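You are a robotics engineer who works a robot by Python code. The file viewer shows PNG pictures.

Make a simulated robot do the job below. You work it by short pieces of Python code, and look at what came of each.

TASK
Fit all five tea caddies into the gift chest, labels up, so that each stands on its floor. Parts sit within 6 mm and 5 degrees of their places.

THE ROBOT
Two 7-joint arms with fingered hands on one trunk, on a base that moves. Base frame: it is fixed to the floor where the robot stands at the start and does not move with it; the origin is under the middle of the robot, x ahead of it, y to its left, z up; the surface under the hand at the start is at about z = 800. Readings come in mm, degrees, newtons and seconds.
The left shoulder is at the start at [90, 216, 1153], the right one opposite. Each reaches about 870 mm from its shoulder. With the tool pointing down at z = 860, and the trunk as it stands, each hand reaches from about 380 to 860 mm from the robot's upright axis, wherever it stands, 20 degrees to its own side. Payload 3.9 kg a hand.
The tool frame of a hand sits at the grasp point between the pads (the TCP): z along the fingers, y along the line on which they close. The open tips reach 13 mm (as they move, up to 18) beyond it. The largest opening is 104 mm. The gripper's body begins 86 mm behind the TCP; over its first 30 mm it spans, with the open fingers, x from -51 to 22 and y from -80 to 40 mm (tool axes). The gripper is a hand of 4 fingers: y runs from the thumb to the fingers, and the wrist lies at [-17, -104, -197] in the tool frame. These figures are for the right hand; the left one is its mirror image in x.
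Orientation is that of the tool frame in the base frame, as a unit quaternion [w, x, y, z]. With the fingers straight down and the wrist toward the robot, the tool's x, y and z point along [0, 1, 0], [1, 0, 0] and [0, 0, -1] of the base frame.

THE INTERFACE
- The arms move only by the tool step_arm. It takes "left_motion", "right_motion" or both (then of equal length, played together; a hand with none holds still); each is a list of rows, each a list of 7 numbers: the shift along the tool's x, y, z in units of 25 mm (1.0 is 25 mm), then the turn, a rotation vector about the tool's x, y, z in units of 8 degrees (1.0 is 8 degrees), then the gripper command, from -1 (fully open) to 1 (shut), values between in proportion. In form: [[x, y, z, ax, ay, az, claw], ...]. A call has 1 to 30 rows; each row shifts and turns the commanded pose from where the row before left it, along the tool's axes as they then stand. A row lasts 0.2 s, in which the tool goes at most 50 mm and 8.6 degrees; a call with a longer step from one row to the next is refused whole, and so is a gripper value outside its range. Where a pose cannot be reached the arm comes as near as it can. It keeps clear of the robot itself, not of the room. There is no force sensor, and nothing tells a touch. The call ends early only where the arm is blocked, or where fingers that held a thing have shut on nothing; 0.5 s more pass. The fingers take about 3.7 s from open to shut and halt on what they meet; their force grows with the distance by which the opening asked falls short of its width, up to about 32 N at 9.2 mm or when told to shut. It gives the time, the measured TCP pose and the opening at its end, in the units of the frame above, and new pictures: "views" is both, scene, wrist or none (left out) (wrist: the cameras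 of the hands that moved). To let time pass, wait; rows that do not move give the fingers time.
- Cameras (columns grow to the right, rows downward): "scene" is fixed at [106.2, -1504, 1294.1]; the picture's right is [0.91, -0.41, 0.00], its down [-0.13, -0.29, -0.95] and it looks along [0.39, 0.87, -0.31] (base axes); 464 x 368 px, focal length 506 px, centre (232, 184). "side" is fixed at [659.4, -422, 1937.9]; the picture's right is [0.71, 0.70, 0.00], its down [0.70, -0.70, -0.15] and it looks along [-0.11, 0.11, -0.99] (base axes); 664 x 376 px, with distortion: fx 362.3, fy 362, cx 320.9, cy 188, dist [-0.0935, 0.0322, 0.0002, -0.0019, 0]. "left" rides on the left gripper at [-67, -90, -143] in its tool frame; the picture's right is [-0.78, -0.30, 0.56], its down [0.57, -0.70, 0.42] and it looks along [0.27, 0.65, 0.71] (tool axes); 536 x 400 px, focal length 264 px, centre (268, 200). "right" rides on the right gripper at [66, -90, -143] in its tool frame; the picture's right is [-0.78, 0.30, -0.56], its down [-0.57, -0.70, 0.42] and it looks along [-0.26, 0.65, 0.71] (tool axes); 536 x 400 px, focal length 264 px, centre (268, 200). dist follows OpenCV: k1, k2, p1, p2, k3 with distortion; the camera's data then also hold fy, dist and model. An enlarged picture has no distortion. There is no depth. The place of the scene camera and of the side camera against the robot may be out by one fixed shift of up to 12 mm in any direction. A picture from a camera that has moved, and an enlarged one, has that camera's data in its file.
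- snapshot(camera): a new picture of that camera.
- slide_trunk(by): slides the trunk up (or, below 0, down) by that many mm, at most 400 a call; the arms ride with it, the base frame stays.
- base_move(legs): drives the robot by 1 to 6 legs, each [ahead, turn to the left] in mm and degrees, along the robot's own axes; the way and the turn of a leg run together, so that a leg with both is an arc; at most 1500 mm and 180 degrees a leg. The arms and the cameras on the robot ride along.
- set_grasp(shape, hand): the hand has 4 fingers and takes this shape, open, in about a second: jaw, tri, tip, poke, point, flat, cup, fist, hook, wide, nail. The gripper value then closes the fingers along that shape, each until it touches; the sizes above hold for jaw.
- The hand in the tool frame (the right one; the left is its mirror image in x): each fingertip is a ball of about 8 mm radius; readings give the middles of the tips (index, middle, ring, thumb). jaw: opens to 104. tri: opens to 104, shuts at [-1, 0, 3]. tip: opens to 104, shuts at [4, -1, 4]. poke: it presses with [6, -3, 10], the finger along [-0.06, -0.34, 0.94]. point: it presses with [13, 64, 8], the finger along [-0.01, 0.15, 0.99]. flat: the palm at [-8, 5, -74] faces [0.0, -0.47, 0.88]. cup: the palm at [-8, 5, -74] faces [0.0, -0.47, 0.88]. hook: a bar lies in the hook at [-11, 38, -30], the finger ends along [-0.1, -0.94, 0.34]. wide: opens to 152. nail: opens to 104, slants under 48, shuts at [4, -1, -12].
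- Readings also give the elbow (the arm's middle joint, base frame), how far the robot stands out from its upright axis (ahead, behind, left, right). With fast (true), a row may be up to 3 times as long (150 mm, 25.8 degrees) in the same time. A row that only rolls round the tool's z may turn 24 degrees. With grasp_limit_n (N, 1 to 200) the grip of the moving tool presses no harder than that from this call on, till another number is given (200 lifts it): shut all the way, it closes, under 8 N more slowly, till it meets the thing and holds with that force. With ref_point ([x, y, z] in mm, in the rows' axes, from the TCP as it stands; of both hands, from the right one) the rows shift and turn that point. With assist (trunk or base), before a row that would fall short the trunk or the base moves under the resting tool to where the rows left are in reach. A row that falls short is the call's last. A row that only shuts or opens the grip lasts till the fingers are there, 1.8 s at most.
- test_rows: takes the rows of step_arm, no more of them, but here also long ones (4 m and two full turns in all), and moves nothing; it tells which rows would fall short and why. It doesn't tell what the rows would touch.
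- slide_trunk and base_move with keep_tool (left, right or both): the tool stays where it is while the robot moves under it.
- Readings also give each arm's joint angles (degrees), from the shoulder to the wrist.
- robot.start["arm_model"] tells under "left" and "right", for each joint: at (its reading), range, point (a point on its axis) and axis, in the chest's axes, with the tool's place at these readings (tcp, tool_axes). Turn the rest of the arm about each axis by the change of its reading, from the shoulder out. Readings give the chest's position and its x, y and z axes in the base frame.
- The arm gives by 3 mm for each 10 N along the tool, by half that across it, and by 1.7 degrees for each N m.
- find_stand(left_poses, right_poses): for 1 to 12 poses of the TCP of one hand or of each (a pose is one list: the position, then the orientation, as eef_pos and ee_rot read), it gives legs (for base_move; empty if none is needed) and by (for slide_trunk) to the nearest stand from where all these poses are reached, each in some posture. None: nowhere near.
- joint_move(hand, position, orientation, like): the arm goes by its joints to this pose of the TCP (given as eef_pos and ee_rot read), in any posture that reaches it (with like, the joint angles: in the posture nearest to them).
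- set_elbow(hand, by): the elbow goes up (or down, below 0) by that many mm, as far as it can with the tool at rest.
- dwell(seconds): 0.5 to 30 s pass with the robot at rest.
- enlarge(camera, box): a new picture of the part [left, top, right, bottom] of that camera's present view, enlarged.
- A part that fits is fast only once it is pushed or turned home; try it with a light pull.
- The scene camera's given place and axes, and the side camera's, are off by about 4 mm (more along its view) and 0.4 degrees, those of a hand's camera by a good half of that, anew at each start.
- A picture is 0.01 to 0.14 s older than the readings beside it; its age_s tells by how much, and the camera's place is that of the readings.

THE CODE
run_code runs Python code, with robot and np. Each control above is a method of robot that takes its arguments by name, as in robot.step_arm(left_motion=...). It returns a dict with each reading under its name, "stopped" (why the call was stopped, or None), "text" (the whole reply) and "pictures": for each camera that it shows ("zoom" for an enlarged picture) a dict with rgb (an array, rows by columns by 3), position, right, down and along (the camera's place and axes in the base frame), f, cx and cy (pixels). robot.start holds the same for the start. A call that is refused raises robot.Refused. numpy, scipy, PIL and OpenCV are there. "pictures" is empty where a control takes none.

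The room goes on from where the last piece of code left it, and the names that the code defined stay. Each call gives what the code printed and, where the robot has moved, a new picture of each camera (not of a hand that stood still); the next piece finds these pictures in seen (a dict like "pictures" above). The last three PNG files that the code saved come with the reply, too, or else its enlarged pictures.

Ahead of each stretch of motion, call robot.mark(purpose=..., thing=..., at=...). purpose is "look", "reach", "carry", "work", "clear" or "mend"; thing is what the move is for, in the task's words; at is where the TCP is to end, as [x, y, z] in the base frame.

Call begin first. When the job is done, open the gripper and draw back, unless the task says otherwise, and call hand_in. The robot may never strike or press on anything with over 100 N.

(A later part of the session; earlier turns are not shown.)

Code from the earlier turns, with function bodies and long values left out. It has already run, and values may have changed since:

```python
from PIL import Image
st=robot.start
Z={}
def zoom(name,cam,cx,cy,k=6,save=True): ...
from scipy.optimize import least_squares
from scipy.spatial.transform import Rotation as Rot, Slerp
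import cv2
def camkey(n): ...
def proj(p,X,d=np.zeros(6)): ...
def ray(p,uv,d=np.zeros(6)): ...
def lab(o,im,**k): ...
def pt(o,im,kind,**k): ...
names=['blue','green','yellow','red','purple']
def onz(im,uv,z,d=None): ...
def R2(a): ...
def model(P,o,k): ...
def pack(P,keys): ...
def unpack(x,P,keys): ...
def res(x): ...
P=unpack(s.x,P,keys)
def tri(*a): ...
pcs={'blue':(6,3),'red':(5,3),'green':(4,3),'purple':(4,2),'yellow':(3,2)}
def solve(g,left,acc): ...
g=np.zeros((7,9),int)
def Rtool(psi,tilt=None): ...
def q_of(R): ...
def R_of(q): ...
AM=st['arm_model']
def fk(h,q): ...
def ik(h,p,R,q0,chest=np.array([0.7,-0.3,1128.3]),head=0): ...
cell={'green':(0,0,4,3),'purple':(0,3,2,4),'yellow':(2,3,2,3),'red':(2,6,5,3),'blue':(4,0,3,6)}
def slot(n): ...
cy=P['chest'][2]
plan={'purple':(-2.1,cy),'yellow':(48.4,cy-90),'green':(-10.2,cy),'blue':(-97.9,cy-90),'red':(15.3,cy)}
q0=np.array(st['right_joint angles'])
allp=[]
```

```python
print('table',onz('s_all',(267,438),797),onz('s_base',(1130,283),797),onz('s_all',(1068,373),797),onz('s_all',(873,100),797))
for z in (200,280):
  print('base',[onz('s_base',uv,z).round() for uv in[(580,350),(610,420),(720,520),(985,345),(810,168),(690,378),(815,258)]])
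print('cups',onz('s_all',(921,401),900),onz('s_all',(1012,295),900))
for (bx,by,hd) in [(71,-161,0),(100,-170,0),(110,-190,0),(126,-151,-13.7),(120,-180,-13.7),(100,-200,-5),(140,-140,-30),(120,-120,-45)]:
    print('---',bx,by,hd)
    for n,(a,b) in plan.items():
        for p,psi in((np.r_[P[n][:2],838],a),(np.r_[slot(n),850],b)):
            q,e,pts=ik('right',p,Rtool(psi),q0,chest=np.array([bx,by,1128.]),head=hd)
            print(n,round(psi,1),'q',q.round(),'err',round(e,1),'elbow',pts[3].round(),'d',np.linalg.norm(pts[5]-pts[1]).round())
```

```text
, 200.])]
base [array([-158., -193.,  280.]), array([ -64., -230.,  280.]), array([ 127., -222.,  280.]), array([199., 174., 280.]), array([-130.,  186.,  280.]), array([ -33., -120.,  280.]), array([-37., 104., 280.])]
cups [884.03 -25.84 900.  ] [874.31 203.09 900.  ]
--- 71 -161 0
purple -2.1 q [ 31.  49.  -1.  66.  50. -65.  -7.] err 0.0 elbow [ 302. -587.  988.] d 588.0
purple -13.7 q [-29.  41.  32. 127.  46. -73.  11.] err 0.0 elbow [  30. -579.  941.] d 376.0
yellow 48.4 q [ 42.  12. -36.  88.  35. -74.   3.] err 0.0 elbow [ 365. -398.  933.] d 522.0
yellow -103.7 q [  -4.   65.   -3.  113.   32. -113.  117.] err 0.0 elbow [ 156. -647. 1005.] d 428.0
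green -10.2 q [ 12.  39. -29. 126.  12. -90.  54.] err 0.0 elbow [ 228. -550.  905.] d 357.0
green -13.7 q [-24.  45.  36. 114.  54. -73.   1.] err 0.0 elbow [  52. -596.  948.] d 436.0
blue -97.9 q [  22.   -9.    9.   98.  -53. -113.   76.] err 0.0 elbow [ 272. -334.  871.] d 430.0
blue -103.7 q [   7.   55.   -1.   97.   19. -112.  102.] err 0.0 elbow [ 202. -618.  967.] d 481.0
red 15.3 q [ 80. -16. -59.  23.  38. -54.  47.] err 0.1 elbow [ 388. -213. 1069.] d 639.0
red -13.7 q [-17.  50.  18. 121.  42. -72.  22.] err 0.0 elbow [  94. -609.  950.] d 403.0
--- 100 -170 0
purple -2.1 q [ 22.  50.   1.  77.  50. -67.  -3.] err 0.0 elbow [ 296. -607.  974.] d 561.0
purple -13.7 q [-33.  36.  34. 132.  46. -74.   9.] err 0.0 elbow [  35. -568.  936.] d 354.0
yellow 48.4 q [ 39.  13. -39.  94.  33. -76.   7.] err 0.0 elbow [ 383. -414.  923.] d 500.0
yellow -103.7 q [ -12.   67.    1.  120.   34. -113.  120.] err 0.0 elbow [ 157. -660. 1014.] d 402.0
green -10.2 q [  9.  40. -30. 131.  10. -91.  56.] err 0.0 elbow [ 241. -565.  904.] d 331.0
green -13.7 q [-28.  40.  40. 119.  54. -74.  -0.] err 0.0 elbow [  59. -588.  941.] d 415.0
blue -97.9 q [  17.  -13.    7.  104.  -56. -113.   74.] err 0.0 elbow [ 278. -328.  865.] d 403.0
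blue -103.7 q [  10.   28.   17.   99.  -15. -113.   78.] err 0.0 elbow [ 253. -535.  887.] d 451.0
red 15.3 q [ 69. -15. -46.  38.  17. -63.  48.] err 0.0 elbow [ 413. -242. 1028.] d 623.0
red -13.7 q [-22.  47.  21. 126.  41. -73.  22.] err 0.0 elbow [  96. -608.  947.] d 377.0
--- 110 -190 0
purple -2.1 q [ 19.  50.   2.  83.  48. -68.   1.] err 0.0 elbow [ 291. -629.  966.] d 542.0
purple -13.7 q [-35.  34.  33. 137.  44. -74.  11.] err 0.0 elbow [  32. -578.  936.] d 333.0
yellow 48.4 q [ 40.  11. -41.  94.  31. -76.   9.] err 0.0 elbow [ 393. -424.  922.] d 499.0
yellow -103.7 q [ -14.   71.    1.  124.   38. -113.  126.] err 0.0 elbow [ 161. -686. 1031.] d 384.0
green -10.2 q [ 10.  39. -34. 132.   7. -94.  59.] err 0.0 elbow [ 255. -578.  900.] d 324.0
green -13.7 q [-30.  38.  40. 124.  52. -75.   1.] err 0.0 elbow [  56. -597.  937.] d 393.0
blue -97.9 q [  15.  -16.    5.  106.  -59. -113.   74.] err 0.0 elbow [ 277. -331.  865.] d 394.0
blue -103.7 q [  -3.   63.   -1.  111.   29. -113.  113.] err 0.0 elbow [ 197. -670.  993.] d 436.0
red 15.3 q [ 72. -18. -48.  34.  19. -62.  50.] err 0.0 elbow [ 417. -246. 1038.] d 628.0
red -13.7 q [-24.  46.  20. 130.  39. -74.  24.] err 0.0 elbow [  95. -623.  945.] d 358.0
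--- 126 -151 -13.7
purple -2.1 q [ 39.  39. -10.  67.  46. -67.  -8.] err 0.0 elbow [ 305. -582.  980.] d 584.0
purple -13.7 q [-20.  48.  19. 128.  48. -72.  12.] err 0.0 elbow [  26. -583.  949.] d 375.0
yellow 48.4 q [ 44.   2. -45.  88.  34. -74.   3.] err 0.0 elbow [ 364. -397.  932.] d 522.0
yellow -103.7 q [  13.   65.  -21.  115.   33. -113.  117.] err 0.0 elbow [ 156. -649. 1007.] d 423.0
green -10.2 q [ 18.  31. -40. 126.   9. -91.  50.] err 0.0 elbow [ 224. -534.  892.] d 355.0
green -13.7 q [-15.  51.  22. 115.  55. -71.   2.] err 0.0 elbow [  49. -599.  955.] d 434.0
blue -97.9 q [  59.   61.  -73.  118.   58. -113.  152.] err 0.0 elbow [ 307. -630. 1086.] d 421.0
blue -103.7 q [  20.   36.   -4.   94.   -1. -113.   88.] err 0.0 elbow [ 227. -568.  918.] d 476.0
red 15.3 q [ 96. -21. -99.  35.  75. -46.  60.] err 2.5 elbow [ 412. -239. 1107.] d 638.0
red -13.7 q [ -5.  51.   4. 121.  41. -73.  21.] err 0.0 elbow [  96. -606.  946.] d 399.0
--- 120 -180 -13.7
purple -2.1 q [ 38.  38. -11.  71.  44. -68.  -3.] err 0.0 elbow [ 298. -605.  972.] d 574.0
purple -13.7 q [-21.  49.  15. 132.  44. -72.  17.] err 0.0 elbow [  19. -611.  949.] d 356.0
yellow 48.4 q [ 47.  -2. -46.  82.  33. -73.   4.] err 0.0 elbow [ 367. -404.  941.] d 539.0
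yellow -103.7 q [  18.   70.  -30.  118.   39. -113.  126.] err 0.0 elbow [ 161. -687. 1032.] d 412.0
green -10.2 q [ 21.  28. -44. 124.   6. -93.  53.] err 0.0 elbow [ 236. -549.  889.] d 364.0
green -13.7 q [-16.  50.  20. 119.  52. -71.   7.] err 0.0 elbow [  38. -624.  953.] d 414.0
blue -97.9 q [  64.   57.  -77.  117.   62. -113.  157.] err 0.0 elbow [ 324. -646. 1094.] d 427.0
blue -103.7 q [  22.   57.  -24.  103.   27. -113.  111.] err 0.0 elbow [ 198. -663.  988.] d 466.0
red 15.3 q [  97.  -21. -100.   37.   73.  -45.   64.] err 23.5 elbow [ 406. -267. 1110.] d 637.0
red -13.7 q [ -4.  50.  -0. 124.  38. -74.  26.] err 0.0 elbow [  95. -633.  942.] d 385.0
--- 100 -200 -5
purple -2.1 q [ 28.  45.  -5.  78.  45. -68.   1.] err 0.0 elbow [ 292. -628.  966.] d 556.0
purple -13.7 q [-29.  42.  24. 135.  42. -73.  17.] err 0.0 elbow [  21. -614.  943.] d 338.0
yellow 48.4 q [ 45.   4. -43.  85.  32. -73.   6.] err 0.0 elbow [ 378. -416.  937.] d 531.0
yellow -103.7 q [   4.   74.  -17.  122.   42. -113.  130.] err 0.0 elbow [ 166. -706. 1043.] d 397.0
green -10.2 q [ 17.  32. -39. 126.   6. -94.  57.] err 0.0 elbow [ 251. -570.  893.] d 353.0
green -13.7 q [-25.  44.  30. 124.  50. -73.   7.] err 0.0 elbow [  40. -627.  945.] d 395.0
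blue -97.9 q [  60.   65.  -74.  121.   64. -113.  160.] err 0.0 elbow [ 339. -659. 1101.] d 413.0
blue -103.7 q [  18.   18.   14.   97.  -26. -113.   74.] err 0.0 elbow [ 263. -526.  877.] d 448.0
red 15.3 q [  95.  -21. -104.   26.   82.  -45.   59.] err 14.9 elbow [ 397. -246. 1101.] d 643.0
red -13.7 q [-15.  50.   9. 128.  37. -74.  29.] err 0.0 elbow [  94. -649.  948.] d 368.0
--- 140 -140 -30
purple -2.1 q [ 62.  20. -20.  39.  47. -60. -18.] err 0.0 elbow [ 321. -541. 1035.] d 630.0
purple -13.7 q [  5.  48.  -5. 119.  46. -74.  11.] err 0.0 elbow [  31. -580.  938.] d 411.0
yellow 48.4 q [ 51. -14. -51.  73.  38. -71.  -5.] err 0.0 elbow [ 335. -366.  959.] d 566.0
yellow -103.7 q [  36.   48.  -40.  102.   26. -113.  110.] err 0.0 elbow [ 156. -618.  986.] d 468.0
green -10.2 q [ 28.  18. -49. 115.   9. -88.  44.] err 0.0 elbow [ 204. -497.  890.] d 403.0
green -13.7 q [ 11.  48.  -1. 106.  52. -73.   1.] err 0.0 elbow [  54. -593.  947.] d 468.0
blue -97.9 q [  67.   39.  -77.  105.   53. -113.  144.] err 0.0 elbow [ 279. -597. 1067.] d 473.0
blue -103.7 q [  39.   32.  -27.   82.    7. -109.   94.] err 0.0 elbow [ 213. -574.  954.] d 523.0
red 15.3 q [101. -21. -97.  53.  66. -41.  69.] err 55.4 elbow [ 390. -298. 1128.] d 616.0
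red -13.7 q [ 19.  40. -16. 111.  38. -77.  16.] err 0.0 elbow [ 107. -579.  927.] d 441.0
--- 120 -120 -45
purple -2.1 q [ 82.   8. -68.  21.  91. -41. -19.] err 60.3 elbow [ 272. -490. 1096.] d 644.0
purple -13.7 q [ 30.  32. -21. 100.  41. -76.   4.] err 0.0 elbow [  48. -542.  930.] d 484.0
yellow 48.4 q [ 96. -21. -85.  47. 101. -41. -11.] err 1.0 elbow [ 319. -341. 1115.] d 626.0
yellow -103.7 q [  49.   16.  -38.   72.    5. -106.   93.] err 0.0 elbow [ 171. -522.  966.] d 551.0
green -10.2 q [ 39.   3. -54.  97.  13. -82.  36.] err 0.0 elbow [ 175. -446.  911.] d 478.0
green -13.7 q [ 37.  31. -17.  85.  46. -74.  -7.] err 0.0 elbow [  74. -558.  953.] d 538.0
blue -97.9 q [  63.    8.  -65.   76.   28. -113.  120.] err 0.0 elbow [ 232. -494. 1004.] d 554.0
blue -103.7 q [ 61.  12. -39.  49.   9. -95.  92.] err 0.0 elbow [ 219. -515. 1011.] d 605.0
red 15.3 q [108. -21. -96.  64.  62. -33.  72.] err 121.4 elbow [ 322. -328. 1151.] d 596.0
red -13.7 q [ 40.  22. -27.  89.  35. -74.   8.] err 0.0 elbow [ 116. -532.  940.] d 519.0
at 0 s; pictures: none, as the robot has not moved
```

```python
from scipy.ndimage import map_coordinates, gaussian_filter, gaussian_filter1d
from PIL import ImageDraw
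DIM={'blue':(118.2,58.2),'green':(78.2,58.2),'yellow':(58.2,38.2),'red':(98.2,58.2),'purple':(78.2,38.2)}
HUE={'blue':(222,22),'green':(118,35),'yellow':(43,12),'red':(358,16),'purple':(290,32)}
M={k:P[k].copy() for k in['side','scene','right','left']}
for n in names:
    M[n]=np.r_[P[n][:2],0,0,0,P[n][2]]   # x,y,height of the bottom over the table,tilt x,tilt y,yaw
    M['d'+n]=np.r_[P[n][3],P[n][4],P[n][6],P[n][7]]
M['chest']=P['chest'][:3].copy();M['dchest']=np.r_[P['chest'][3:10],34.]  # ix,iy,wall,top,floor,bx,by,label
M['g']=np.array([P['g'][0],54.5,1.5])
def frame(M,o):
    if o=='chest': return np.r_[M[o][:2],M['g'][0]],Rot.from_euler('z',M[o][2],degrees=True).as_matrix()
    q=M[o];R=(Rot.from_rotvec(np.radians([q[3],q[4],0]))*Rot.from_euler('z',q[5],degrees=True)).as_matrix()
    return np.r_[q[:2],M['g'][0]+q[2]],R
def rect(x0,x1,y0,y1,z):
    c=[(x0,y0,z),(x1,y0,z),(x1,y1,z),(x0,y1,z)];return [(c[i],c[(i+1)%4]) for i in range(4)]
def base(o): return o.split('@')[0]
def edges(M,o):
    E=[];K=[]
    if o=='chest':
        ix,iy,w,t,f,bx,by,lb=M['dchest'];a=ix/2;b=iy/2
        E+=rect(-a-w,a+w,-b-w,b+w,t);K+=['ot']*4
        E+=rect(-a,a,-b,b,t);K+=['it']*4
        E+=rect(-a,a,-b,b,f);K+=['fl']*4
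        E+=rect(-a+bx/2-lb/2,-a+bx/2+lb/2,b-by/2-lb/2,b-by/2+lb/2,t+.2);K+=['clab']*4
        for z in(t,f): E+=[((-a,b-by,z),(-a+bx,b-by,z)),((-a+bx,b-by,z),(-a+bx,b,z))];K+=['it' if z==t else 'fl']*2
        E+=[((-a+bx,b-by,f),(-a+bx,b-by,t))];K+=['it']
        for sx in(-1,1):
            for sy in(-1,1): E+=[((sx*(a+w),sy*(b+w),12),(sx*(a+w),sy*(b+w),t))];K+=['ot']
    else:
        L,W,la,lb=M['d'+base(o)];H,r=M['g'][1:];a=L/2-r;b=W/2-r
        E+=rect(-la/2,la/2,-lb/2,lb/2,H+.1);K+=['lab']*4
        E+=rect(-a,a,-b,b,H-r);K+=['sil']*4
        for sx,sy in((-1,-1),(1,-1),(1,1),(-1,1)): E+=[((sx*a,sy*b,r),(sx*a,sy*b,H-r))];K+=['sil']
        E+=rect(-a,a,-b,b,r);K+=['sil']*4
    t,R=frame(M,o);return np.array(E,float)@R.T+t,K
def boxes(M,o):
    t,R=frame(M,o)
    if o=='chest':
        ix,iy,w,h,f,bx,by,lb=M['dchest'];a=ix/2;b=iy/2
        B=[((-a-w,-b-w,0),(-a,b+w,h)),((a,-b-w,0),(a+w,b+w,h)),((-a-w,-b-w,0),(a+w,-b,h)),((-a-w,b,0),(a+w,b+w,h)),((-a-1,b-by,0),(-a+bx,b+1,h))]
    else:
        L,W=M['d'+base(o)][:2];B=[((-L/2,-W/2,0),(L/2,W/2,M['g'][1]))]
    return [(t,R,np.array(l)+.3,np.array(u)-.3) for l,u in B]
def hidden(X,c,bxs):
    h=np.zeros(len(X),bool)
    for t,R,l,u in bxs:
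        o=(X-t)@R;d=(c-t)@R-o;d[np.abs(d)<1e-9]=1e-9
        t1=(l-o)/d;t2=(u-o)/d;a=np.minimum(t1,t2).max(1);b=np.maximum(t1,t2).min(1)
        h|=(a<b)&(b>0)&(a<1)
    return h
def hsv(c): return cv2.cvtColor((np.atleast_2d(c)[None]/255).astype(np.float32),cv2.COLOR_RGB2HSV)[0]
def ishue(c,n):
    h=hsv(c);return (np.abs((h[:,0]-HUE[n][0]+180)%360-180)<HUE[n][1])&(h[:,1]>(.42 if n in('blue','yellow') else .28))
def measure(M,im,ck,objs,occl,rad_mm=2.,step=7):
    p=Z[im]
    if 'sm' not in p: p['sm']=gaussian_filter(p['rgb'].astype(float),(.8,.8,0))
    I=p['sm'];Hh,Ww=I.shape[:2];d=sum(M[k] for k in ck);out=[]
    for o in objs:
        E,K=edges(M,o);bxs=sum([boxes(M,b) for b in occl if b!=o or o=='chest'],[])
        if o!='chest': hull=proj(p,E[4:].reshape(-1,3),d)
        for e,(AB,k) in enumerate(zip(E,K)):
            if ((AB-p['position'])@p['along']).min()<30: continue
            ab=proj(p,AB,d);ln=np.linalg.norm(ab[1]-ab[0])
            if ln<12: continue
            tv=(ab[1]-ab[0])/ln;nv=np.array([-tv[1],tv[0]]);sg=1
            if k=='sil':
                s=(hull-ab[0])@nv
                if s.max()<.01: sg=1
                elif s.min()>-.01: sg=-1
                else: continue
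            elif k in('lab','clab'):
                c=proj(p,E[e//4*4:e//4*4+4,0].mean(0),d)[0];sg=-1 if (c-ab[0])@nv>0 else 1
            nv=nv*sg
            ts=np.linspace(.07,.93,int(min(60,max(4,ln/step))));X=AB[0]+ts[:,None]*(AB[1]-AB[0])
            X=X[~hidden(X,p['position'],bxs)]
            if not len(X): continue
            uv=proj(p,X,d);ok=(uv[:,0]>8)&(uv[:,0]<Ww-8)&(uv[:,1]>8)&(uv[:,1]<Hh-8);X=X[ok];uv=uv[ok]
            if not len(X): continue
            N=np.cross(AB[0]-p['position'],AB[1]-p['position']);N/=np.linalg.norm(N)
            sc=np.abs((proj(p,X+N,d)-uv)@nv)
            if k=='sil': uv=uv+nv*(M['g'][2]*sc)[:,None]
            r=max(2.,rad_mm*sc.mean());ss=np.arange(-r-4,r+4.01,.5)
            G=uv[:,None,None]+ss[None,:,None,None]*nv+np.array([-2,0,2.])[None,None,:,None]*tv
            C=np.stack([map_coordinates(I[...,c],[G[...,1]-.5,G[...,0]-.5],order=1,mode='nearest').mean(2) for c in range(3)],-1)
            g=np.linalg.norm(np.gradient(C,.5,axis=1),axis=2);pts=[];scs=[]
            for i in range(len(X)):
                js=[j for j in range(8,len(ss)-8) if g[i,j]>=g[i,j-1] and g[i,j]>g[i,j+1] and g[i,j]>4]
                if not js: continue
                js=np.array(js);ci=C[i,js-7];co=C[i,js+7];hi=hsv(ci);ho=hsv(co)
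                wood=lambda h:(h[:,0]>5)&(h[:,0]<38)&(h[:,1]>.3)
                if k=='lab': ok=ishue(co,base(o))&(hi[:,1]<.36)&(ci.min(1)>co.min(1)+25)
                elif k=='sil': ok=ishue(ci,base(o))&~ishue(co,base(o))
                elif k=='clab': ok=(hi[:,2]>ho[:,2]*1.3)&(hi[:,1]>.4)&wood(ho)
                elif k=='ot': ok=(wood(hi)&(co[:,2]>co[:,0]*.97))|(wood(ho)&(ci[:,2]>ci[:,0]*.97))
                else:
                    fl=lambda h,w:(h[:,0]>28)&(h[:,0]<50)&(h[:,1]<.48)&(h[:,1]>.15)&wood(w)&(h[:,2]>w[:,2]*1.15)
                    ok=fl(hi,ho)|fl(ho,hi)
                js=js[ok]
                if not len(js): continue
                j=js[np.argmax(g[i,js])];a,b,c=g[i,j-1:j+2];s=ss[j]+.25*(a-c)/(a-2*b+c)
                pts.append(uv[i]+s*nv);scs.append(sc[i])
            if len(pts)>=3: out.append((im,ck,o,e,k,sg,np.array(pts),np.array(scs)))
    return out
def eres(M,ms):
    Ec={};Pc={};r=[]
    for im,ck,o,e,k,sg,pts,sc in ms:
        if o not in Ec: Ec[o]=edges(M,o)[0]
        if (im,o) not in Pc: Pc[im,o]=proj(Z[im],Ec[o].reshape(-1,3),sum(M[c] for c in ck)).reshape(-1,2,2)
        ab=Pc[im,o][e];tv=ab[1]-ab[0];tv/=np.linalg.norm(tv)
        r.append((pts-ab[0])@np.array([-tv[1],tv[0]])*sg/sc-(M['g'][2] if k=='sil' else 0))
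    return r
def fit(M,views,free,rads=(2.5,1.2,.8),extra=[],mean={},verbose=True):
    # free: key -> prior sigmas (0 = fixed)
    M={k:v.copy() for k,v in M.items()};idx=[(k,i) for k,s in free.items() for i in range(len(s)) if s[i]>0]
    x0=np.array([(mean[k] if k in mean else M[k])[i] for k,i in idx]);sg=np.array([free[k][i] for k,i in idx])
    def put(x):
        for (k,i),v in zip(idx,x): M[k][i]=v
    for rad in rads:
        ms=sum([measure(M,im,ck,objs,objs,rad) for im,ck,objs in views],[]);al=ms+extra
        w=np.concatenate([np.full(len(m[6]),(1/.12 if m[4] in('lab','clab') else 1/.22)/np.sqrt(max(len(m[6]),8)/2)) for m in al]);c=max(.3,rad/4)
        def f(x):
            put(x);r=np.concatenate(eres(M,al));r=np.sign(r)*c*np.sqrt(np.log1p((r/c)**2))
            return np.r_[r*w,(x-x0)/sg]
        s=least_squares(f,np.array([M[k][i] for k,i in idx]),max_nfev=15,x_scale='jac');put(s.x)
    sd=np.sqrt(np.diag(np.linalg.inv(s.jac.T@s.jac)));r=np.concatenate(eres(M,ms))
    if verbose:
        print('points',len(r),'median abs',np.median(np.abs(r)).round(3))
        for k in free: print(k,M[k],'+-',np.array([v for (kk,i),v in zip(idx,sd) if kk==k]))
    return M,ms
def show(M,view,ms=[],name=None):
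    im,ck,objs=view;p=Z[im];I=Image.fromarray(p['rgb']);I=I.resize((I.width*2,I.height*2),Image.BICUBIC);D=ImageDraw.Draw(I);d=sum(M[k] for k in ck)
    for o in objs:
        for AB in edges(M,o)[0]:
            if ((AB-p['position'])@p['along']).min()>30: D.line([tuple(v) for v in 2*proj(p,AB,d)],fill=(0,255,255))
    mm=[m for m in ms if m[0]==im]
    for m,r in zip(mm,eres(M,mm)):
        for u,e in zip(m[6]*2,r): D.ellipse([u[0]-2,u[1]-2,u[0]+2,u[1]+2],fill=(0,255,0) if abs(e)<.4 else (255,0,0))
    I.save((name or 'o_'+im)+'.png')
allo=names+['chest']
V0=[(im,(camkey(im),),allo) for im in['s_chest','s_blue','s_green','s_yr','s_purple','c_purple','c_yr','c_bg','c_chest','r_bg','r_yr','l_yr','r_chest']]
F0={'side':[7]*3+[.3]*3,'scene':[7]*3+[.3]*3,'right':[1.7]*3+[.18]*3,'left':[1.7]*3+[.18]*3,'chest':[20,20,5],'dchest':[3]*8,'g':[3,2,.7]}
for n in names: F0[n]=[20,20,0,0,0,5];F0['d'+n]=[2]*4
MEAN0={k:np.zeros(6) for k in['side','scene','right','left']};MEAN0['g']=np.array([800,54.5,1.5])
import time;t0=time.time()
M,ms0=fit(M,V0,F0,rads=(1.5,.8),mean=MEAN0);print(time.time()-t0)
for i in(0,8,9): show(M,V0[i],ms0)
```

```text
points 2392 median abs 0.073
side [ 0.91  3.76  5.11 -0.17  0.11  0.22] +- [1.97 2.12 2.63 0.09 0.09 0.1 ]
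scene [ 8.24 13.8   3.52  0.15 -0.16  0.07] +- [2.6  1.53 3.89 0.02 0.1  0.04]
right [-1.17 -0.32 -0.39 -0.1   0.23 -0.34] +- [1.21 1.23 1.2  0.08 0.07 0.08]
left [-0.39 -1.24 -1.79 -0.13  0.09  0.01] +- [1.31 1.26 1.18 0.11 0.1  0.09]
chest [ 501.47 -705.94  -13.55] +- [1.45 1.77 0.12]
dchest [141.17 180.92   9.64  39.19  11.43  40.37  39.86  34.26] +- [0.46 0.6  0.1  0.18 0.17 0.24 0.35 0.13]
g [798.1   54.97   1.92] +- [1.65 0.19 0.19]
blue [ 569.23 -503.5     0.      0.      0.    -97.76] +- [1.36 1.39 0.12]
dblue [118.1   58.73 100.46  26.28] +- [0.44 0.23 0.32 0.1 ]
green [ 594.02 -359.66    0.      0.      0.    169.88] +- [1.35 1.27 0.14]
dgreen [78.7  58.5  66.69 26.27] +- [0.29 0.25 0.22 0.11]
yellow [ 686.61 -104.49    0.      0.      0.     48.38] +- [1.55 1.46 0.15]
dyellow [58.77 38.62 49.65 17.54] +- [0.24 0.18 0.21 0.1 ]
red [757.32  45.47   0.     0.     0.    15.32] +- [1.77 1.78 0.14]
dred [98.53 58.76 83.39 26.22] +- [0.37 0.25 0.29 0.13]
purple [ 729.22 -702.9     0.      0.      0.    -92.25] +- [1.71 1.83 0.19]
dpurple [78.11 38.92 66.92 17.48] +- [0.42 0.29 0.34 0.12]
5.112546682357788
at 0 s; pictures: o_s_chest.png, o_c_chest.png, o_r_bg.png
```

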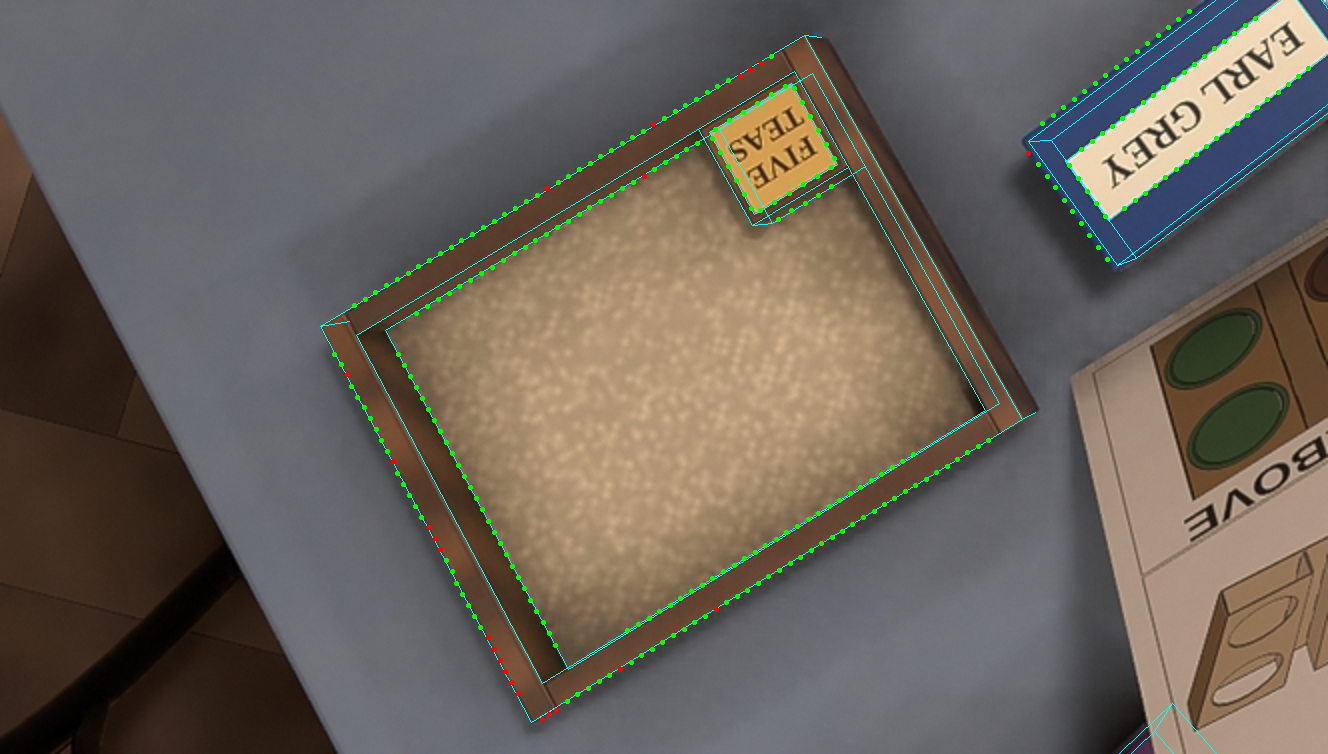

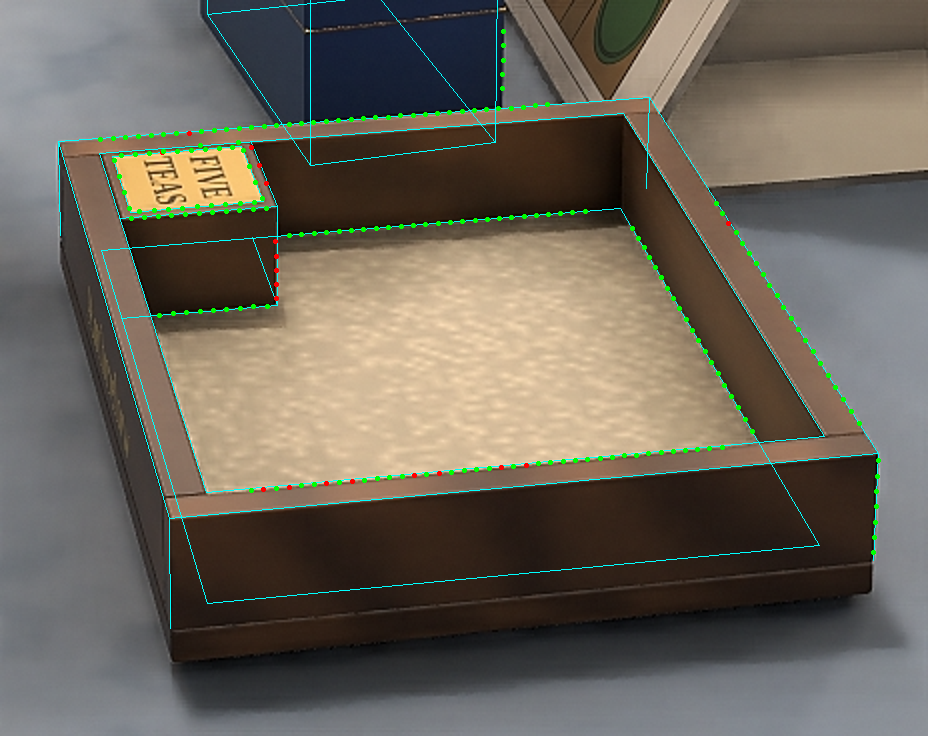

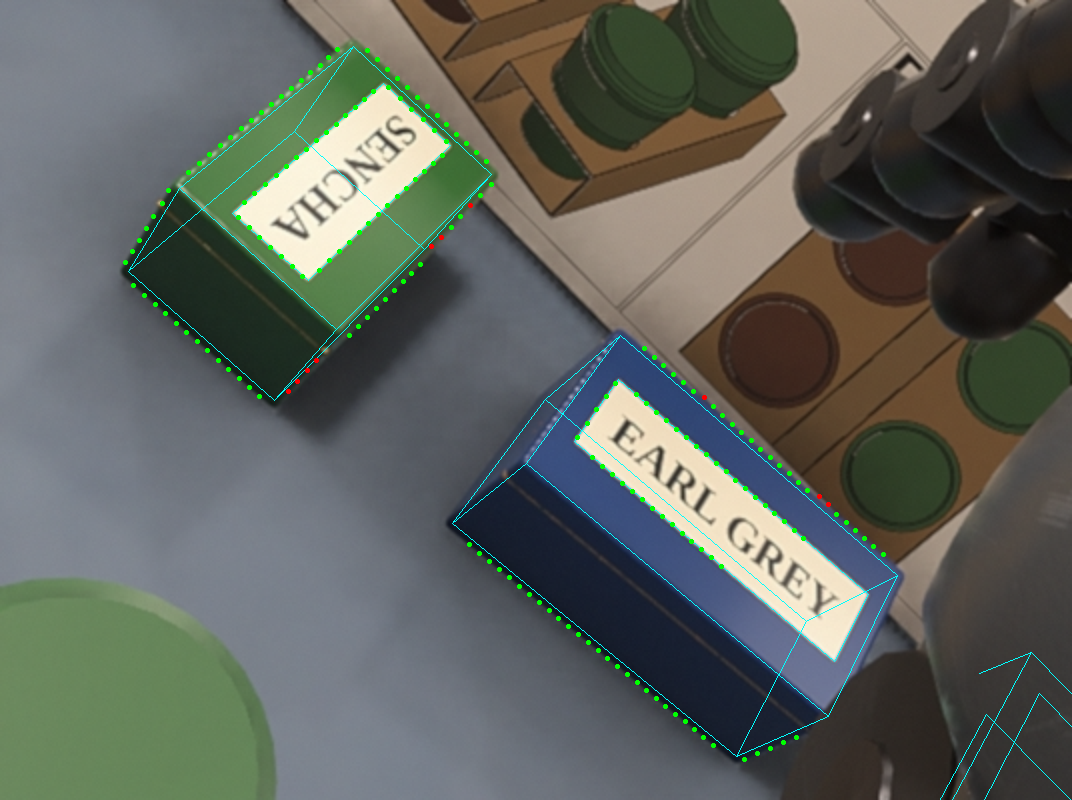

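```python
robot.mark(purpose='reach',thing='ROSE tea caddy',at=[729,-703,900])
r=robot.slide_trunk(by=110);print(r['stopped'])
r=robot.base_move(legs=[[0,-42],[175,0],[0,42]]);print(r['text']);last=r
```

```text
None
clock: 7.4
left_eef_pos: [732.2, -195.1, 1197.3]
left_ee_rot: [0.001, 0.704, 0.71, 0.0]
left_gripper_width: 103.6
left_shape: jaw
left_fingertips: [[-12.0, 58.7, 3.1], [10.6, 60.0, 4.2], [34.7, 60.4, -0.7], [-0.5, -60.1, 1.3]]
left_joint angles: [103.1, 34.0, -69.2, 73.7, -108.3, 84.1, -118.2]
left_elbow: [493.9, 136.2, 1351.3]
right_eef_pos: [533.7, -533.1, 1216.5]
right_ee_rot: [-0.001, 0.705, 0.709, 0.0]
right_gripper_width: 103.7
right_shape: jaw
right_fingertips: [[11.5, 58.5, 3.1], [-11.7, 59.8, 4.3], [-34.5, 60.5, 0.4], [0.5, -60.3, 0.8]]
right_joint angles: [-2.7, 66.1, 47.5, 134.2, 80.7, -106.1, 25.7]
right_elbow: [215.2, -611.6, 1141.6]
trunk travel left (down, up): [-690.0, 250.0]
robot x, y, heading: [135.0, -115.1, 0.4]
stands out: [678.0, 243.0, 314.0, 571.0]
chest position: [131.0, -115.7, 1237.4]
chest axes: [[1.0, 0.0071, 0.0], [-0.0071, 1.0, 0.001], [0.0, -0.001, 1.0]]
at 7 s; pictures: scene, right, left, side
```

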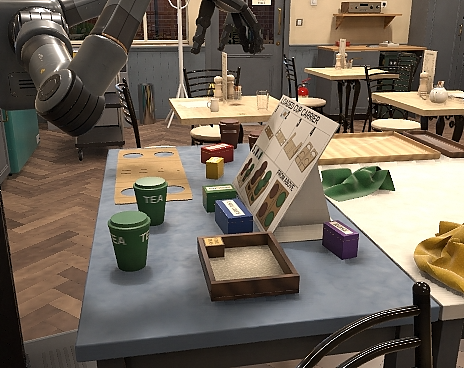

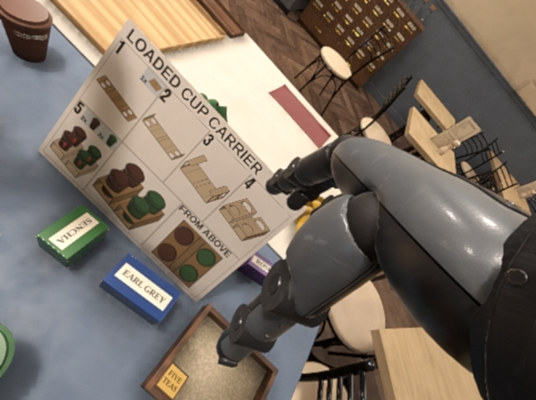

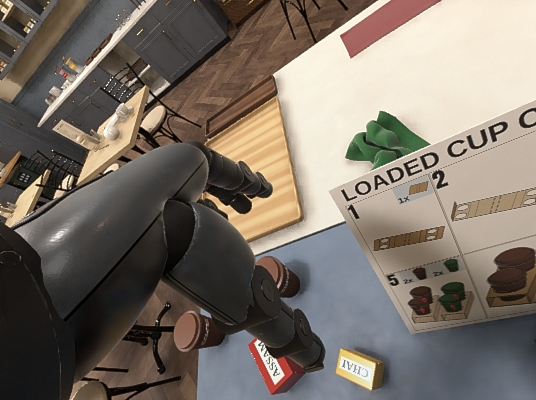

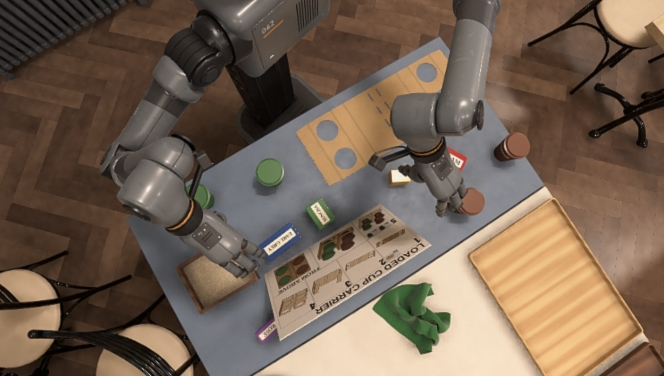

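```python
def pose(h='right'): return np.array(last[h+'_eef_pos'],float),R_of(last[h+'_ee_rot'])
def gcmd(w,full=104.): return float(np.clip(1-2*w/full,-1,1))
def path(p0,R0,wps,v=32,wmax=7.,blend=40,n=None,ease=True):
    ps=np.array([p0]+[w[0] for w in wps],float);Rs=Rot.from_matrix([R0]+[w[1] for w in wps])
    c=np.array([max(np.linalg.norm(ps[i+1]-ps[i])/v,np.degrees((Rs[i].inv()*Rs[i+1]).magnitude())/wmax,1e-3) for i in range(len(wps))])
    T=np.r_[0,np.cumsum(c)];sl=Slerp(T,Rs)
    if n is None: n=int(np.ceil(T[-1]))+(2 if ease else 0)
    w=np.ones(n)
    if ease: w=np.minimum(1,np.minimum(np.arange(n)+1,n-np.arange(n))/3)
    ts=np.minimum(np.cumsum(w)/w.sum()*T[-1],T[-1]);lin=lambda t:np.array([np.interp(t,T,ps[:,k]) for k in range(3)]);out=[]
    for t in ts:
        p=lin(t);R=sl(t)
        for i in range(1,len(T)-1):
            b=min(blend/v,c[i-1]*.5,c[i]*.5)
            if abs(t-T[i])<b:
                u=(t-T[i]+b)/(2*b);ww=np.array([(1-u)**2,2*u*(1-u),u*u]);p=ww@np.array([lin(T[i]-b),ps[i],lin(T[i]+b)]);R=sl([T[i]-b,T[i],T[i]+b]).mean(ww)
        out.append((p,R.as_matrix()))
    return out
def rows(p0,R0,poses,g):
    g=np.broadcast_to(g,len(poses));out=[]
    for (p,R),gg in zip(poses,g):
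        out.append([float(x) for x in np.r_[R0.T@(p-p0)/25,np.degrees(Rot.from_matrix(R0.T@R).as_rotvec())/8,gg]]);p0,R0=p,R
    return out
def report(r):
    global last;last=r;p,R=pose()
    print('stopped',r['stopped'],'t',r['clock'],'pos',p,'psi',np.degrees(np.arctan2(R[1,1],R[0,1])).round(2),'z axis',np.degrees(R[:2,2]),'w',r['right_gripper_width'])
    print(' tips',r['right_fingertips'],'q',r['right_joint angles'],'elbow',r['right_elbow'],'chest',r['chest position'])
# coarse hand model (spheres in the tool frame) against the sign and the cups
HS=[((0,-60,1),10),((0,-52,-25),14),((0,-45,-55),16),((0,-40,-90),20),((12,60,3),10),((-11,60,4),10),((-35,60,0),10),((12,60,-25),12),((-12,63,-25),12),((-36,60,-25),12),((12,50,-50),13),((-12,56,-50),13),((-38,50,-50),13),((10,20,-80),16),((-36,20,-80),16),((-13,-20,-105),38),((-17,-65,-145),45),((-17,-104,-197),62),((66,-90,-143),18),((72,-105,-160),22)]
a_,b_,c_=np.array([603,-611,800.]),np.array([702.5,-203,801]),np.array([749,-646,1063.])
OB=[a_+u*(b_-a_)+v*(c_-a_) for u in np.linspace(0,1,60) for v in np.linspace(0,1,45)]
for c in[(406.7,-381.7),(306.6,-585.2),(884,-26),(874,203)]:
    OB+=[np.array([c[0]+r_*np.cos(t),c[1]+r_*np.sin(t),z]) for t in np.linspace(0,6.28,30) for r_,z in((43,890),(36,902),(18,902),(38,860),(33,830))]
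from scipy.spatial import cKDTree
OBT=cKDTree(np.array(OB))
def clear(poses,held=None):
    c=np.array([h[0] for h in HS],float);r=np.array([h[1] for h in HS]);o=[]
    for p,R in poses:
        d=(OBT.query(c@R.T+p)[0]-r).min()
        if held is not None: d=min(d,OBT.query(held@R.T+p)[0].min())
        o.append(d)
    return np.array(o).round()
def grasp_xy(n,psi,dx=0): return M[n][:2]+Rtool(psi)[:2,0]*dx
p0,R0=pose();psi=M['purple'][5]+90;Rg=Rtool(psi);gx=grasp_xy('purple',psi,2)
pr=path(p0,R0,[((640,-712,1040),Rg),((*gx,945),Rg),((*gx,895),Rg)],v=30)
print(len(pr),clear(pr),clear([(np.r_[gx,848],Rg)]))
rr=rows(p0,R0,pr,np.linspace(-1,gcmd(70),len(pr)))
pl0,Rl0=pose('left');pl=path(pl0,Rl0,[((540,300,1200),Rl0)],n=len(pr));rl=rows(pl0,Rl0,pl,-1)
print(np.abs(np.array(rl)[:,:3]).max()*25)
print(robot.test_rows(right_motion=rr+[[0,0,2,0,0,0,0]],left_motion=rl+[[0,0,0,0,0,0,-1]])['text'])
zoom('r1_bg','right',115,265,3,save=False);zoom('r1_ch','right',205,345,3,save=False)
```

```text
18 [211. 195. 172. 149. 127. 106.  88.  69.  57.  52.  50.  45.  40.  37.  35.  37.  37.  37.] [41.]
31.04429594825338
left hand would fall short: row 18 (row 18: joint 7 at its end (1 is at the shoulder); short by 13.0 mm and 0.0 degrees; another posture of the arm reaches the last pose; with assist the robot looks for a place from which the rows are in reach)
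left fingertips at the last pose, as now bent (base frame): [[600.0, 289.0, 1197.0], [601.0, 312.0, 1196.0], [601.0, 336.0, 1200.0], [481.0, 300.0, 1199.0]]
right fingertips at the last pose, as now bent (base frame): [[789.0, -690.0, 843.0], [789.0, -713.0, 842.0], [788.0, -737.0, 846.0], [669.0, -698.0, 845.0]]
at 7 s; pictures: scene, side, 042_zoom.png, 043_zoom.png
```

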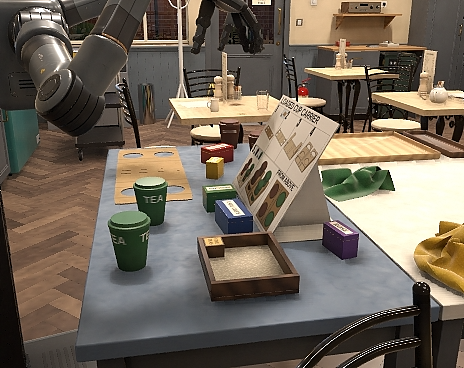

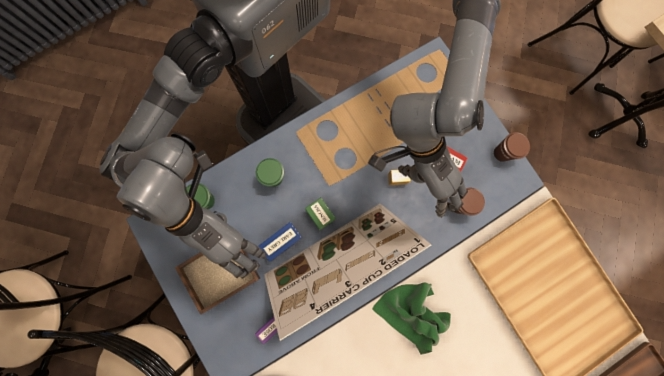

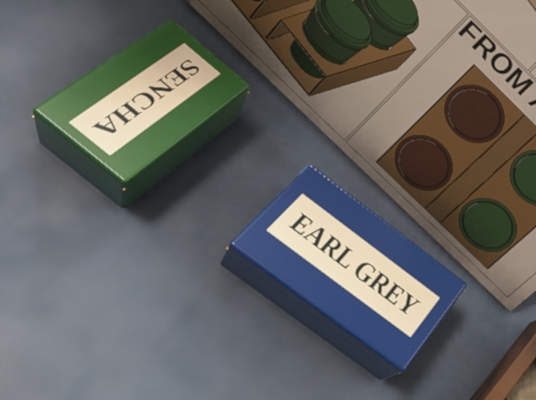

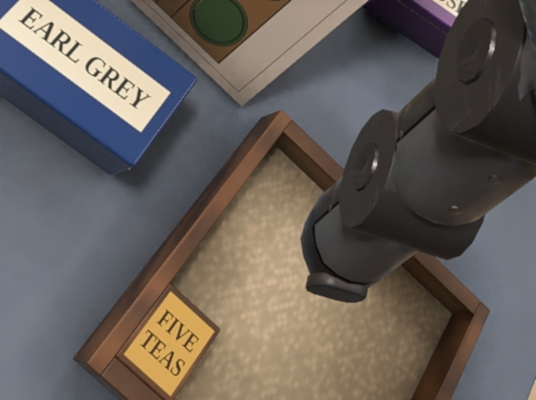

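```python
pl=path(pl0,Rl0,[((600,380,1200),Rtool(50))],n=len(pr));rl=rows(pl0,Rl0,pl,-1)
t=robot.test_rows(right_motion=rr,left_motion=rl)['text'];print(t)
if 'short' not in t:
    robot.mark(purpose='reach',thing='ROSE tea caddy',at=[float(gx[0]),float(gx[1]),895.])
    report(robot.step_arm(right_motion=rr,left_motion=rl));print(gx,psi,last['left_eef_pos'],last['left_elbow'])
```

```text
every row is in reach
left fingertips at the last pose, as now bent (base frame): [[648.0, 419.0, 1197.0], [631.0, 434.0, 1196.0], [612.0, 450.0, 1200.0], [562.0, 335.0, 1199.0]]
right fingertips at the last pose, as now bent (base frame): [[789.0, -690.0, 893.0], [789.0, -713.0, 892.0], [788.0, -737.0, 896.0], [669.0, -698.0, 895.0]]
stopped None t 11.4 pos [ 729.6 -702.   894.5] psi -2.35 z axis [-0.16  0.17] w 68.4
 tips [[11.6, 41.9, 3.9], [-10.7, 41.8, 3.8], [-33.0, 43.0, 0.1], [0.1, -42.2, 3.0]] q [16.7, 55.4, -0.8, 70.6, 59.2, -57.4, -9.3] elbow [302.0, -569.0, 1090.9] chest [130.9, -114.6, 1236.9]
[ 729.3  -700.91] -2.2517993677528523 [601.9, 381.5, 1200.9] [186.7, 371.7, 1352.3]
at 11 s; pictures: scene, right, left, side
```

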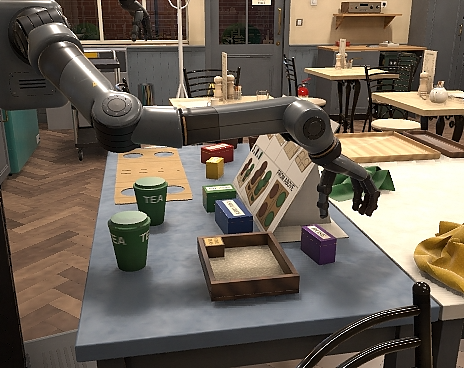

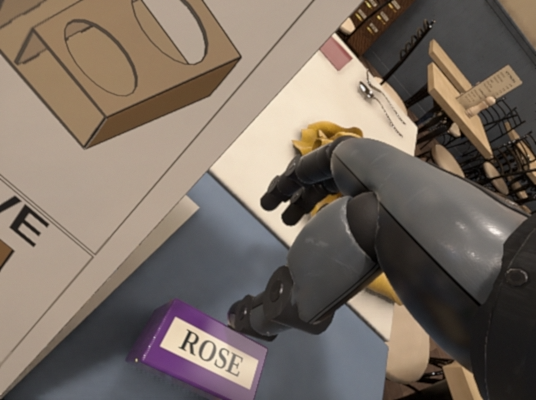

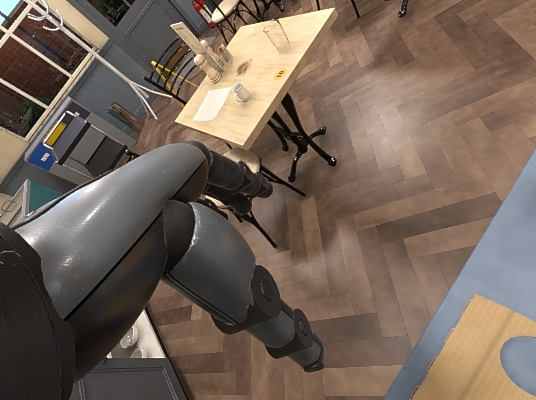

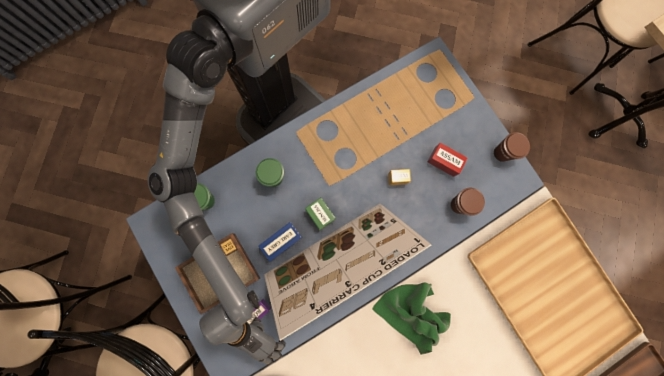

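```python
zoom('r2_p','right',200,345,3);zoom('c2_p','scene',318,243,6);zoom('c2_w','scene',320,215,3)
zoom('s2_p','side',262,310,6,save=False);zoom('c2_ch','scene',248,265,4,save=False);zoom('s2_bg','side',300,228,5,save=False);zoom('s2_yr','side',425,167,6,save=False)
```

```text
at 11 s; pictures: r2_p.png, c2_p.png, c2_w.png
```

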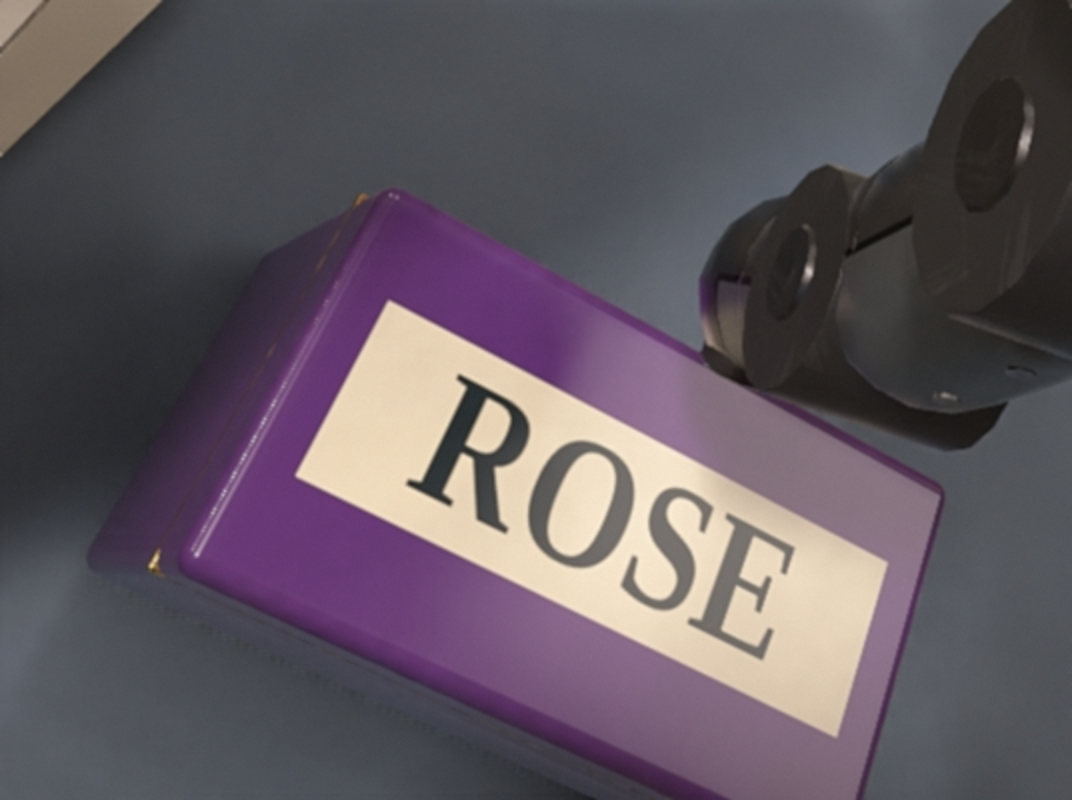

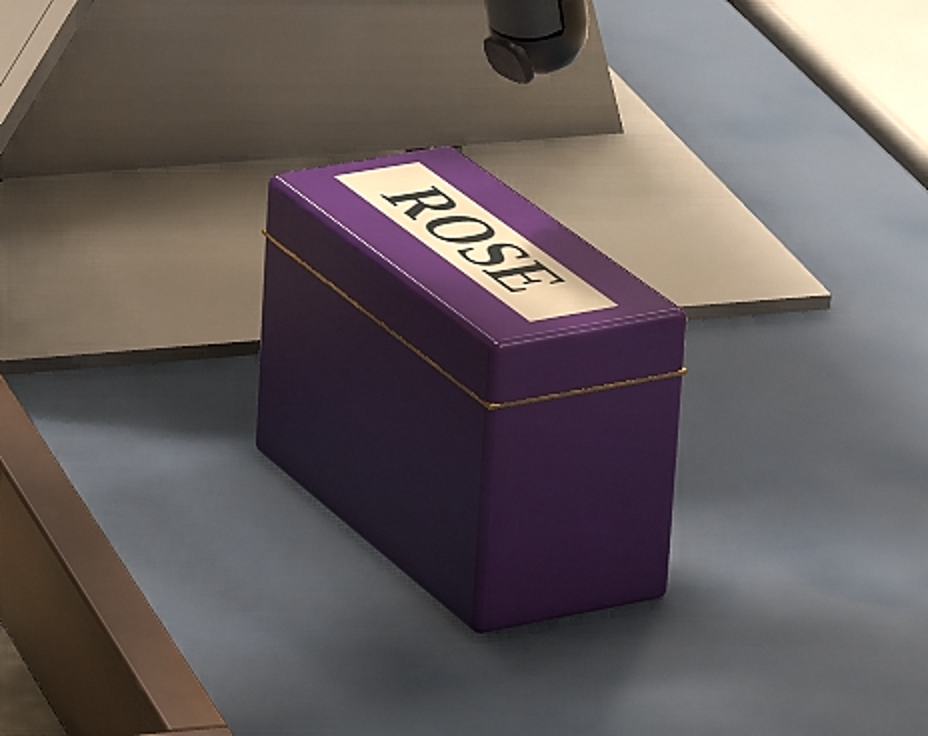

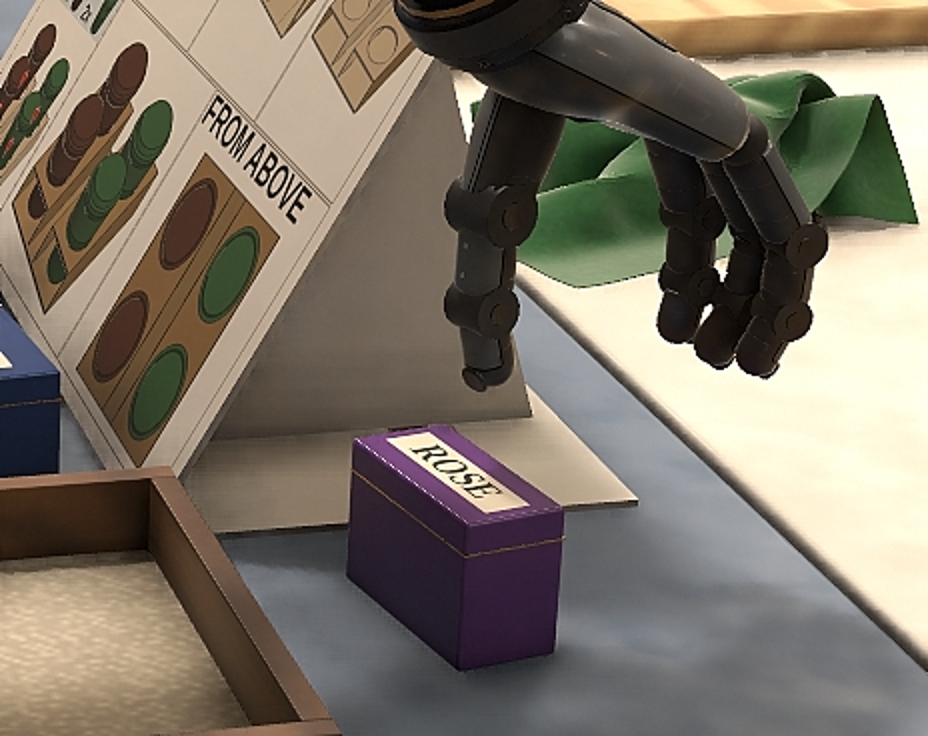

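```python
A=onz('r2_p',(295,476),853.1,M['right']);B=onz('r2_p',(837,738),853.1,M['right']);C=onz('r2_p',(888,563),853.1,M['right'])
print((A+C)/2,(onz('c2_p',(333,174),853.1,M['scene'])+onz('c2_p',(618,305),853.1,M['scene']))/2)
M['purple@2']=np.r_[(A+C)[:2]/2,0,0,0,np.degrees(np.arctan2(*(B-A)[1::-1]))]
o2=['purple@2','blue','green','yellow','red','chest']
SV=[.4]*3+[.08]*3
for k in('v0','v1','v2'): M[k]=np.zeros(6);F0[k]=SV;MEAN0[k]=np.zeros(6)
V0=[(im,ck+(('v0',) if ck==('right',) else ()),o) for im,ck,o in V0]
V1=[('r1_bg',('right','v1'),allo),('r1_ch',('right','v1'),allo),('r2_p',('right','v2'),o2),('c2_p',('scene',),o2)]
F0['purple@2']=[20,20,0,0,0,5]
M,ms0=fit(M,V0+V1,F0,rads=(3,1.5,.8),mean=MEAN0)
for v in V1[1:]: show(M,v,ms0)
Mx,_=fit(M,[('c2_ch',('scene',),o2),('s2_bg',('side',),o2),('s2_yr',('side',),o2)],{**{n:[5,5,0,0,0,5] for n in['blue','green','yellow','red']},'chest':[5,5,5]})
```

```text
[ 669.36 -703.61  853.1 ] [ 673.53 -702.98  853.1 ]
points 3070 median abs 0.066
side [-0.57  2.96  8.46 -0.17  0.07  0.03] +- [1.82 1.98 1.64 0.08 0.08 0.07]
scene [ 2.88 12.42  8.23  0.15 -0.34  0.01] +- [1.9  1.32 2.17 0.02 0.07 0.03]
right [-1.85 -1.04  0.06  0.06  0.14 -0.39] +- [1.2  1.2  1.17 0.08 0.07 0.07]
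left [ 0.24 -1.44 -2.14 -0.23  0.02 -0.12] +- [1.26 1.25 1.17 0.1  0.1  0.08]
chest [ 499.49 -704.01  -13.75] +- [1.27 1.33 0.09]
dchest [140.37 180.11   9.63  39.    11.37  39.98  39.84  34.13] +- [0.25 0.35 0.09 0.14 0.16 0.19 0.31 0.08]
g [800.05  54.71   1.89] +- [1.32 0.12 0.18]
blue [ 567.53 -502.79    0.      0.      0.    -97.94] +- [1.22 1.24 0.09]
dblue [117.25  58.48 100.11  26.22] +- [0.25 0.17 0.17 0.07]
green [ 592.71 -359.65    0.      0.      0.    169.66] +- [1.23 1.23 0.11]
dgreen [78.34 58.3  66.4  26.19] +- [0.2  0.2  0.12 0.08]
yellow [ 685.71 -105.93    0.      0.      0.     48.19] +- [1.33 1.35 0.13]
dyellow [58.51 38.43 49.43 17.47] +- [0.2  0.15 0.17 0.09]
red [756.6   43.13   0.     0.     0.    15.14] +- [1.45 1.51 0.12]
dred [98.09 58.48 83.03 26.11] +- [0.28 0.2  0.2  0.11]
purple [ 726.12 -701.87    0.      0.      0.    -92.45] +- [1.32 1.35 0.17]
dpurple [77.95 38.59 66.45 17.39] +- [0.31 0.21 0.23 0.09]
v0 [ 0.1   0.06 -0.53 -0.04  0.04 -0.08] +- [0.35 0.35 0.3  0.06 0.06 0.06]
v1 [-0.48  0.45  0.2   0.14  0.03  0.01] +- [0.33 0.34 0.31 0.06 0.06 0.06]
v2 [ 0.28 -0.56  0.33 -0.09 -0.04 -0.  ] +- [0.36 0.36 0.39 0.08 0.08 0.08]
purple@2 [ 670.31 -702.58    0.      0.      0.    -92.72] +- [1.29 1.33 0.2 ]
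points 541 median abs 0.063
blue [ 567.55 -502.77    0.      0.      0.    -97.93] +- [0.06 0.07 0.11]
green [ 592.71 -359.6     0.      0.      0.    169.63] +- [0.06 0.06 0.17]
yellow [ 685.68 -105.97    0.      0.      0.     48.35] +- [0.1  0.13 0.38]
red [756.61  43.15   0.     0.     0.    15.13] +- [0.06 0.06 0.14]
chest [ 499.44 -703.98  -13.78] +- [0.1  0.13 0.08]
at 11 s; pictures: o_r1_ch.png, o_r2_p.png, o_c2_p.png
```

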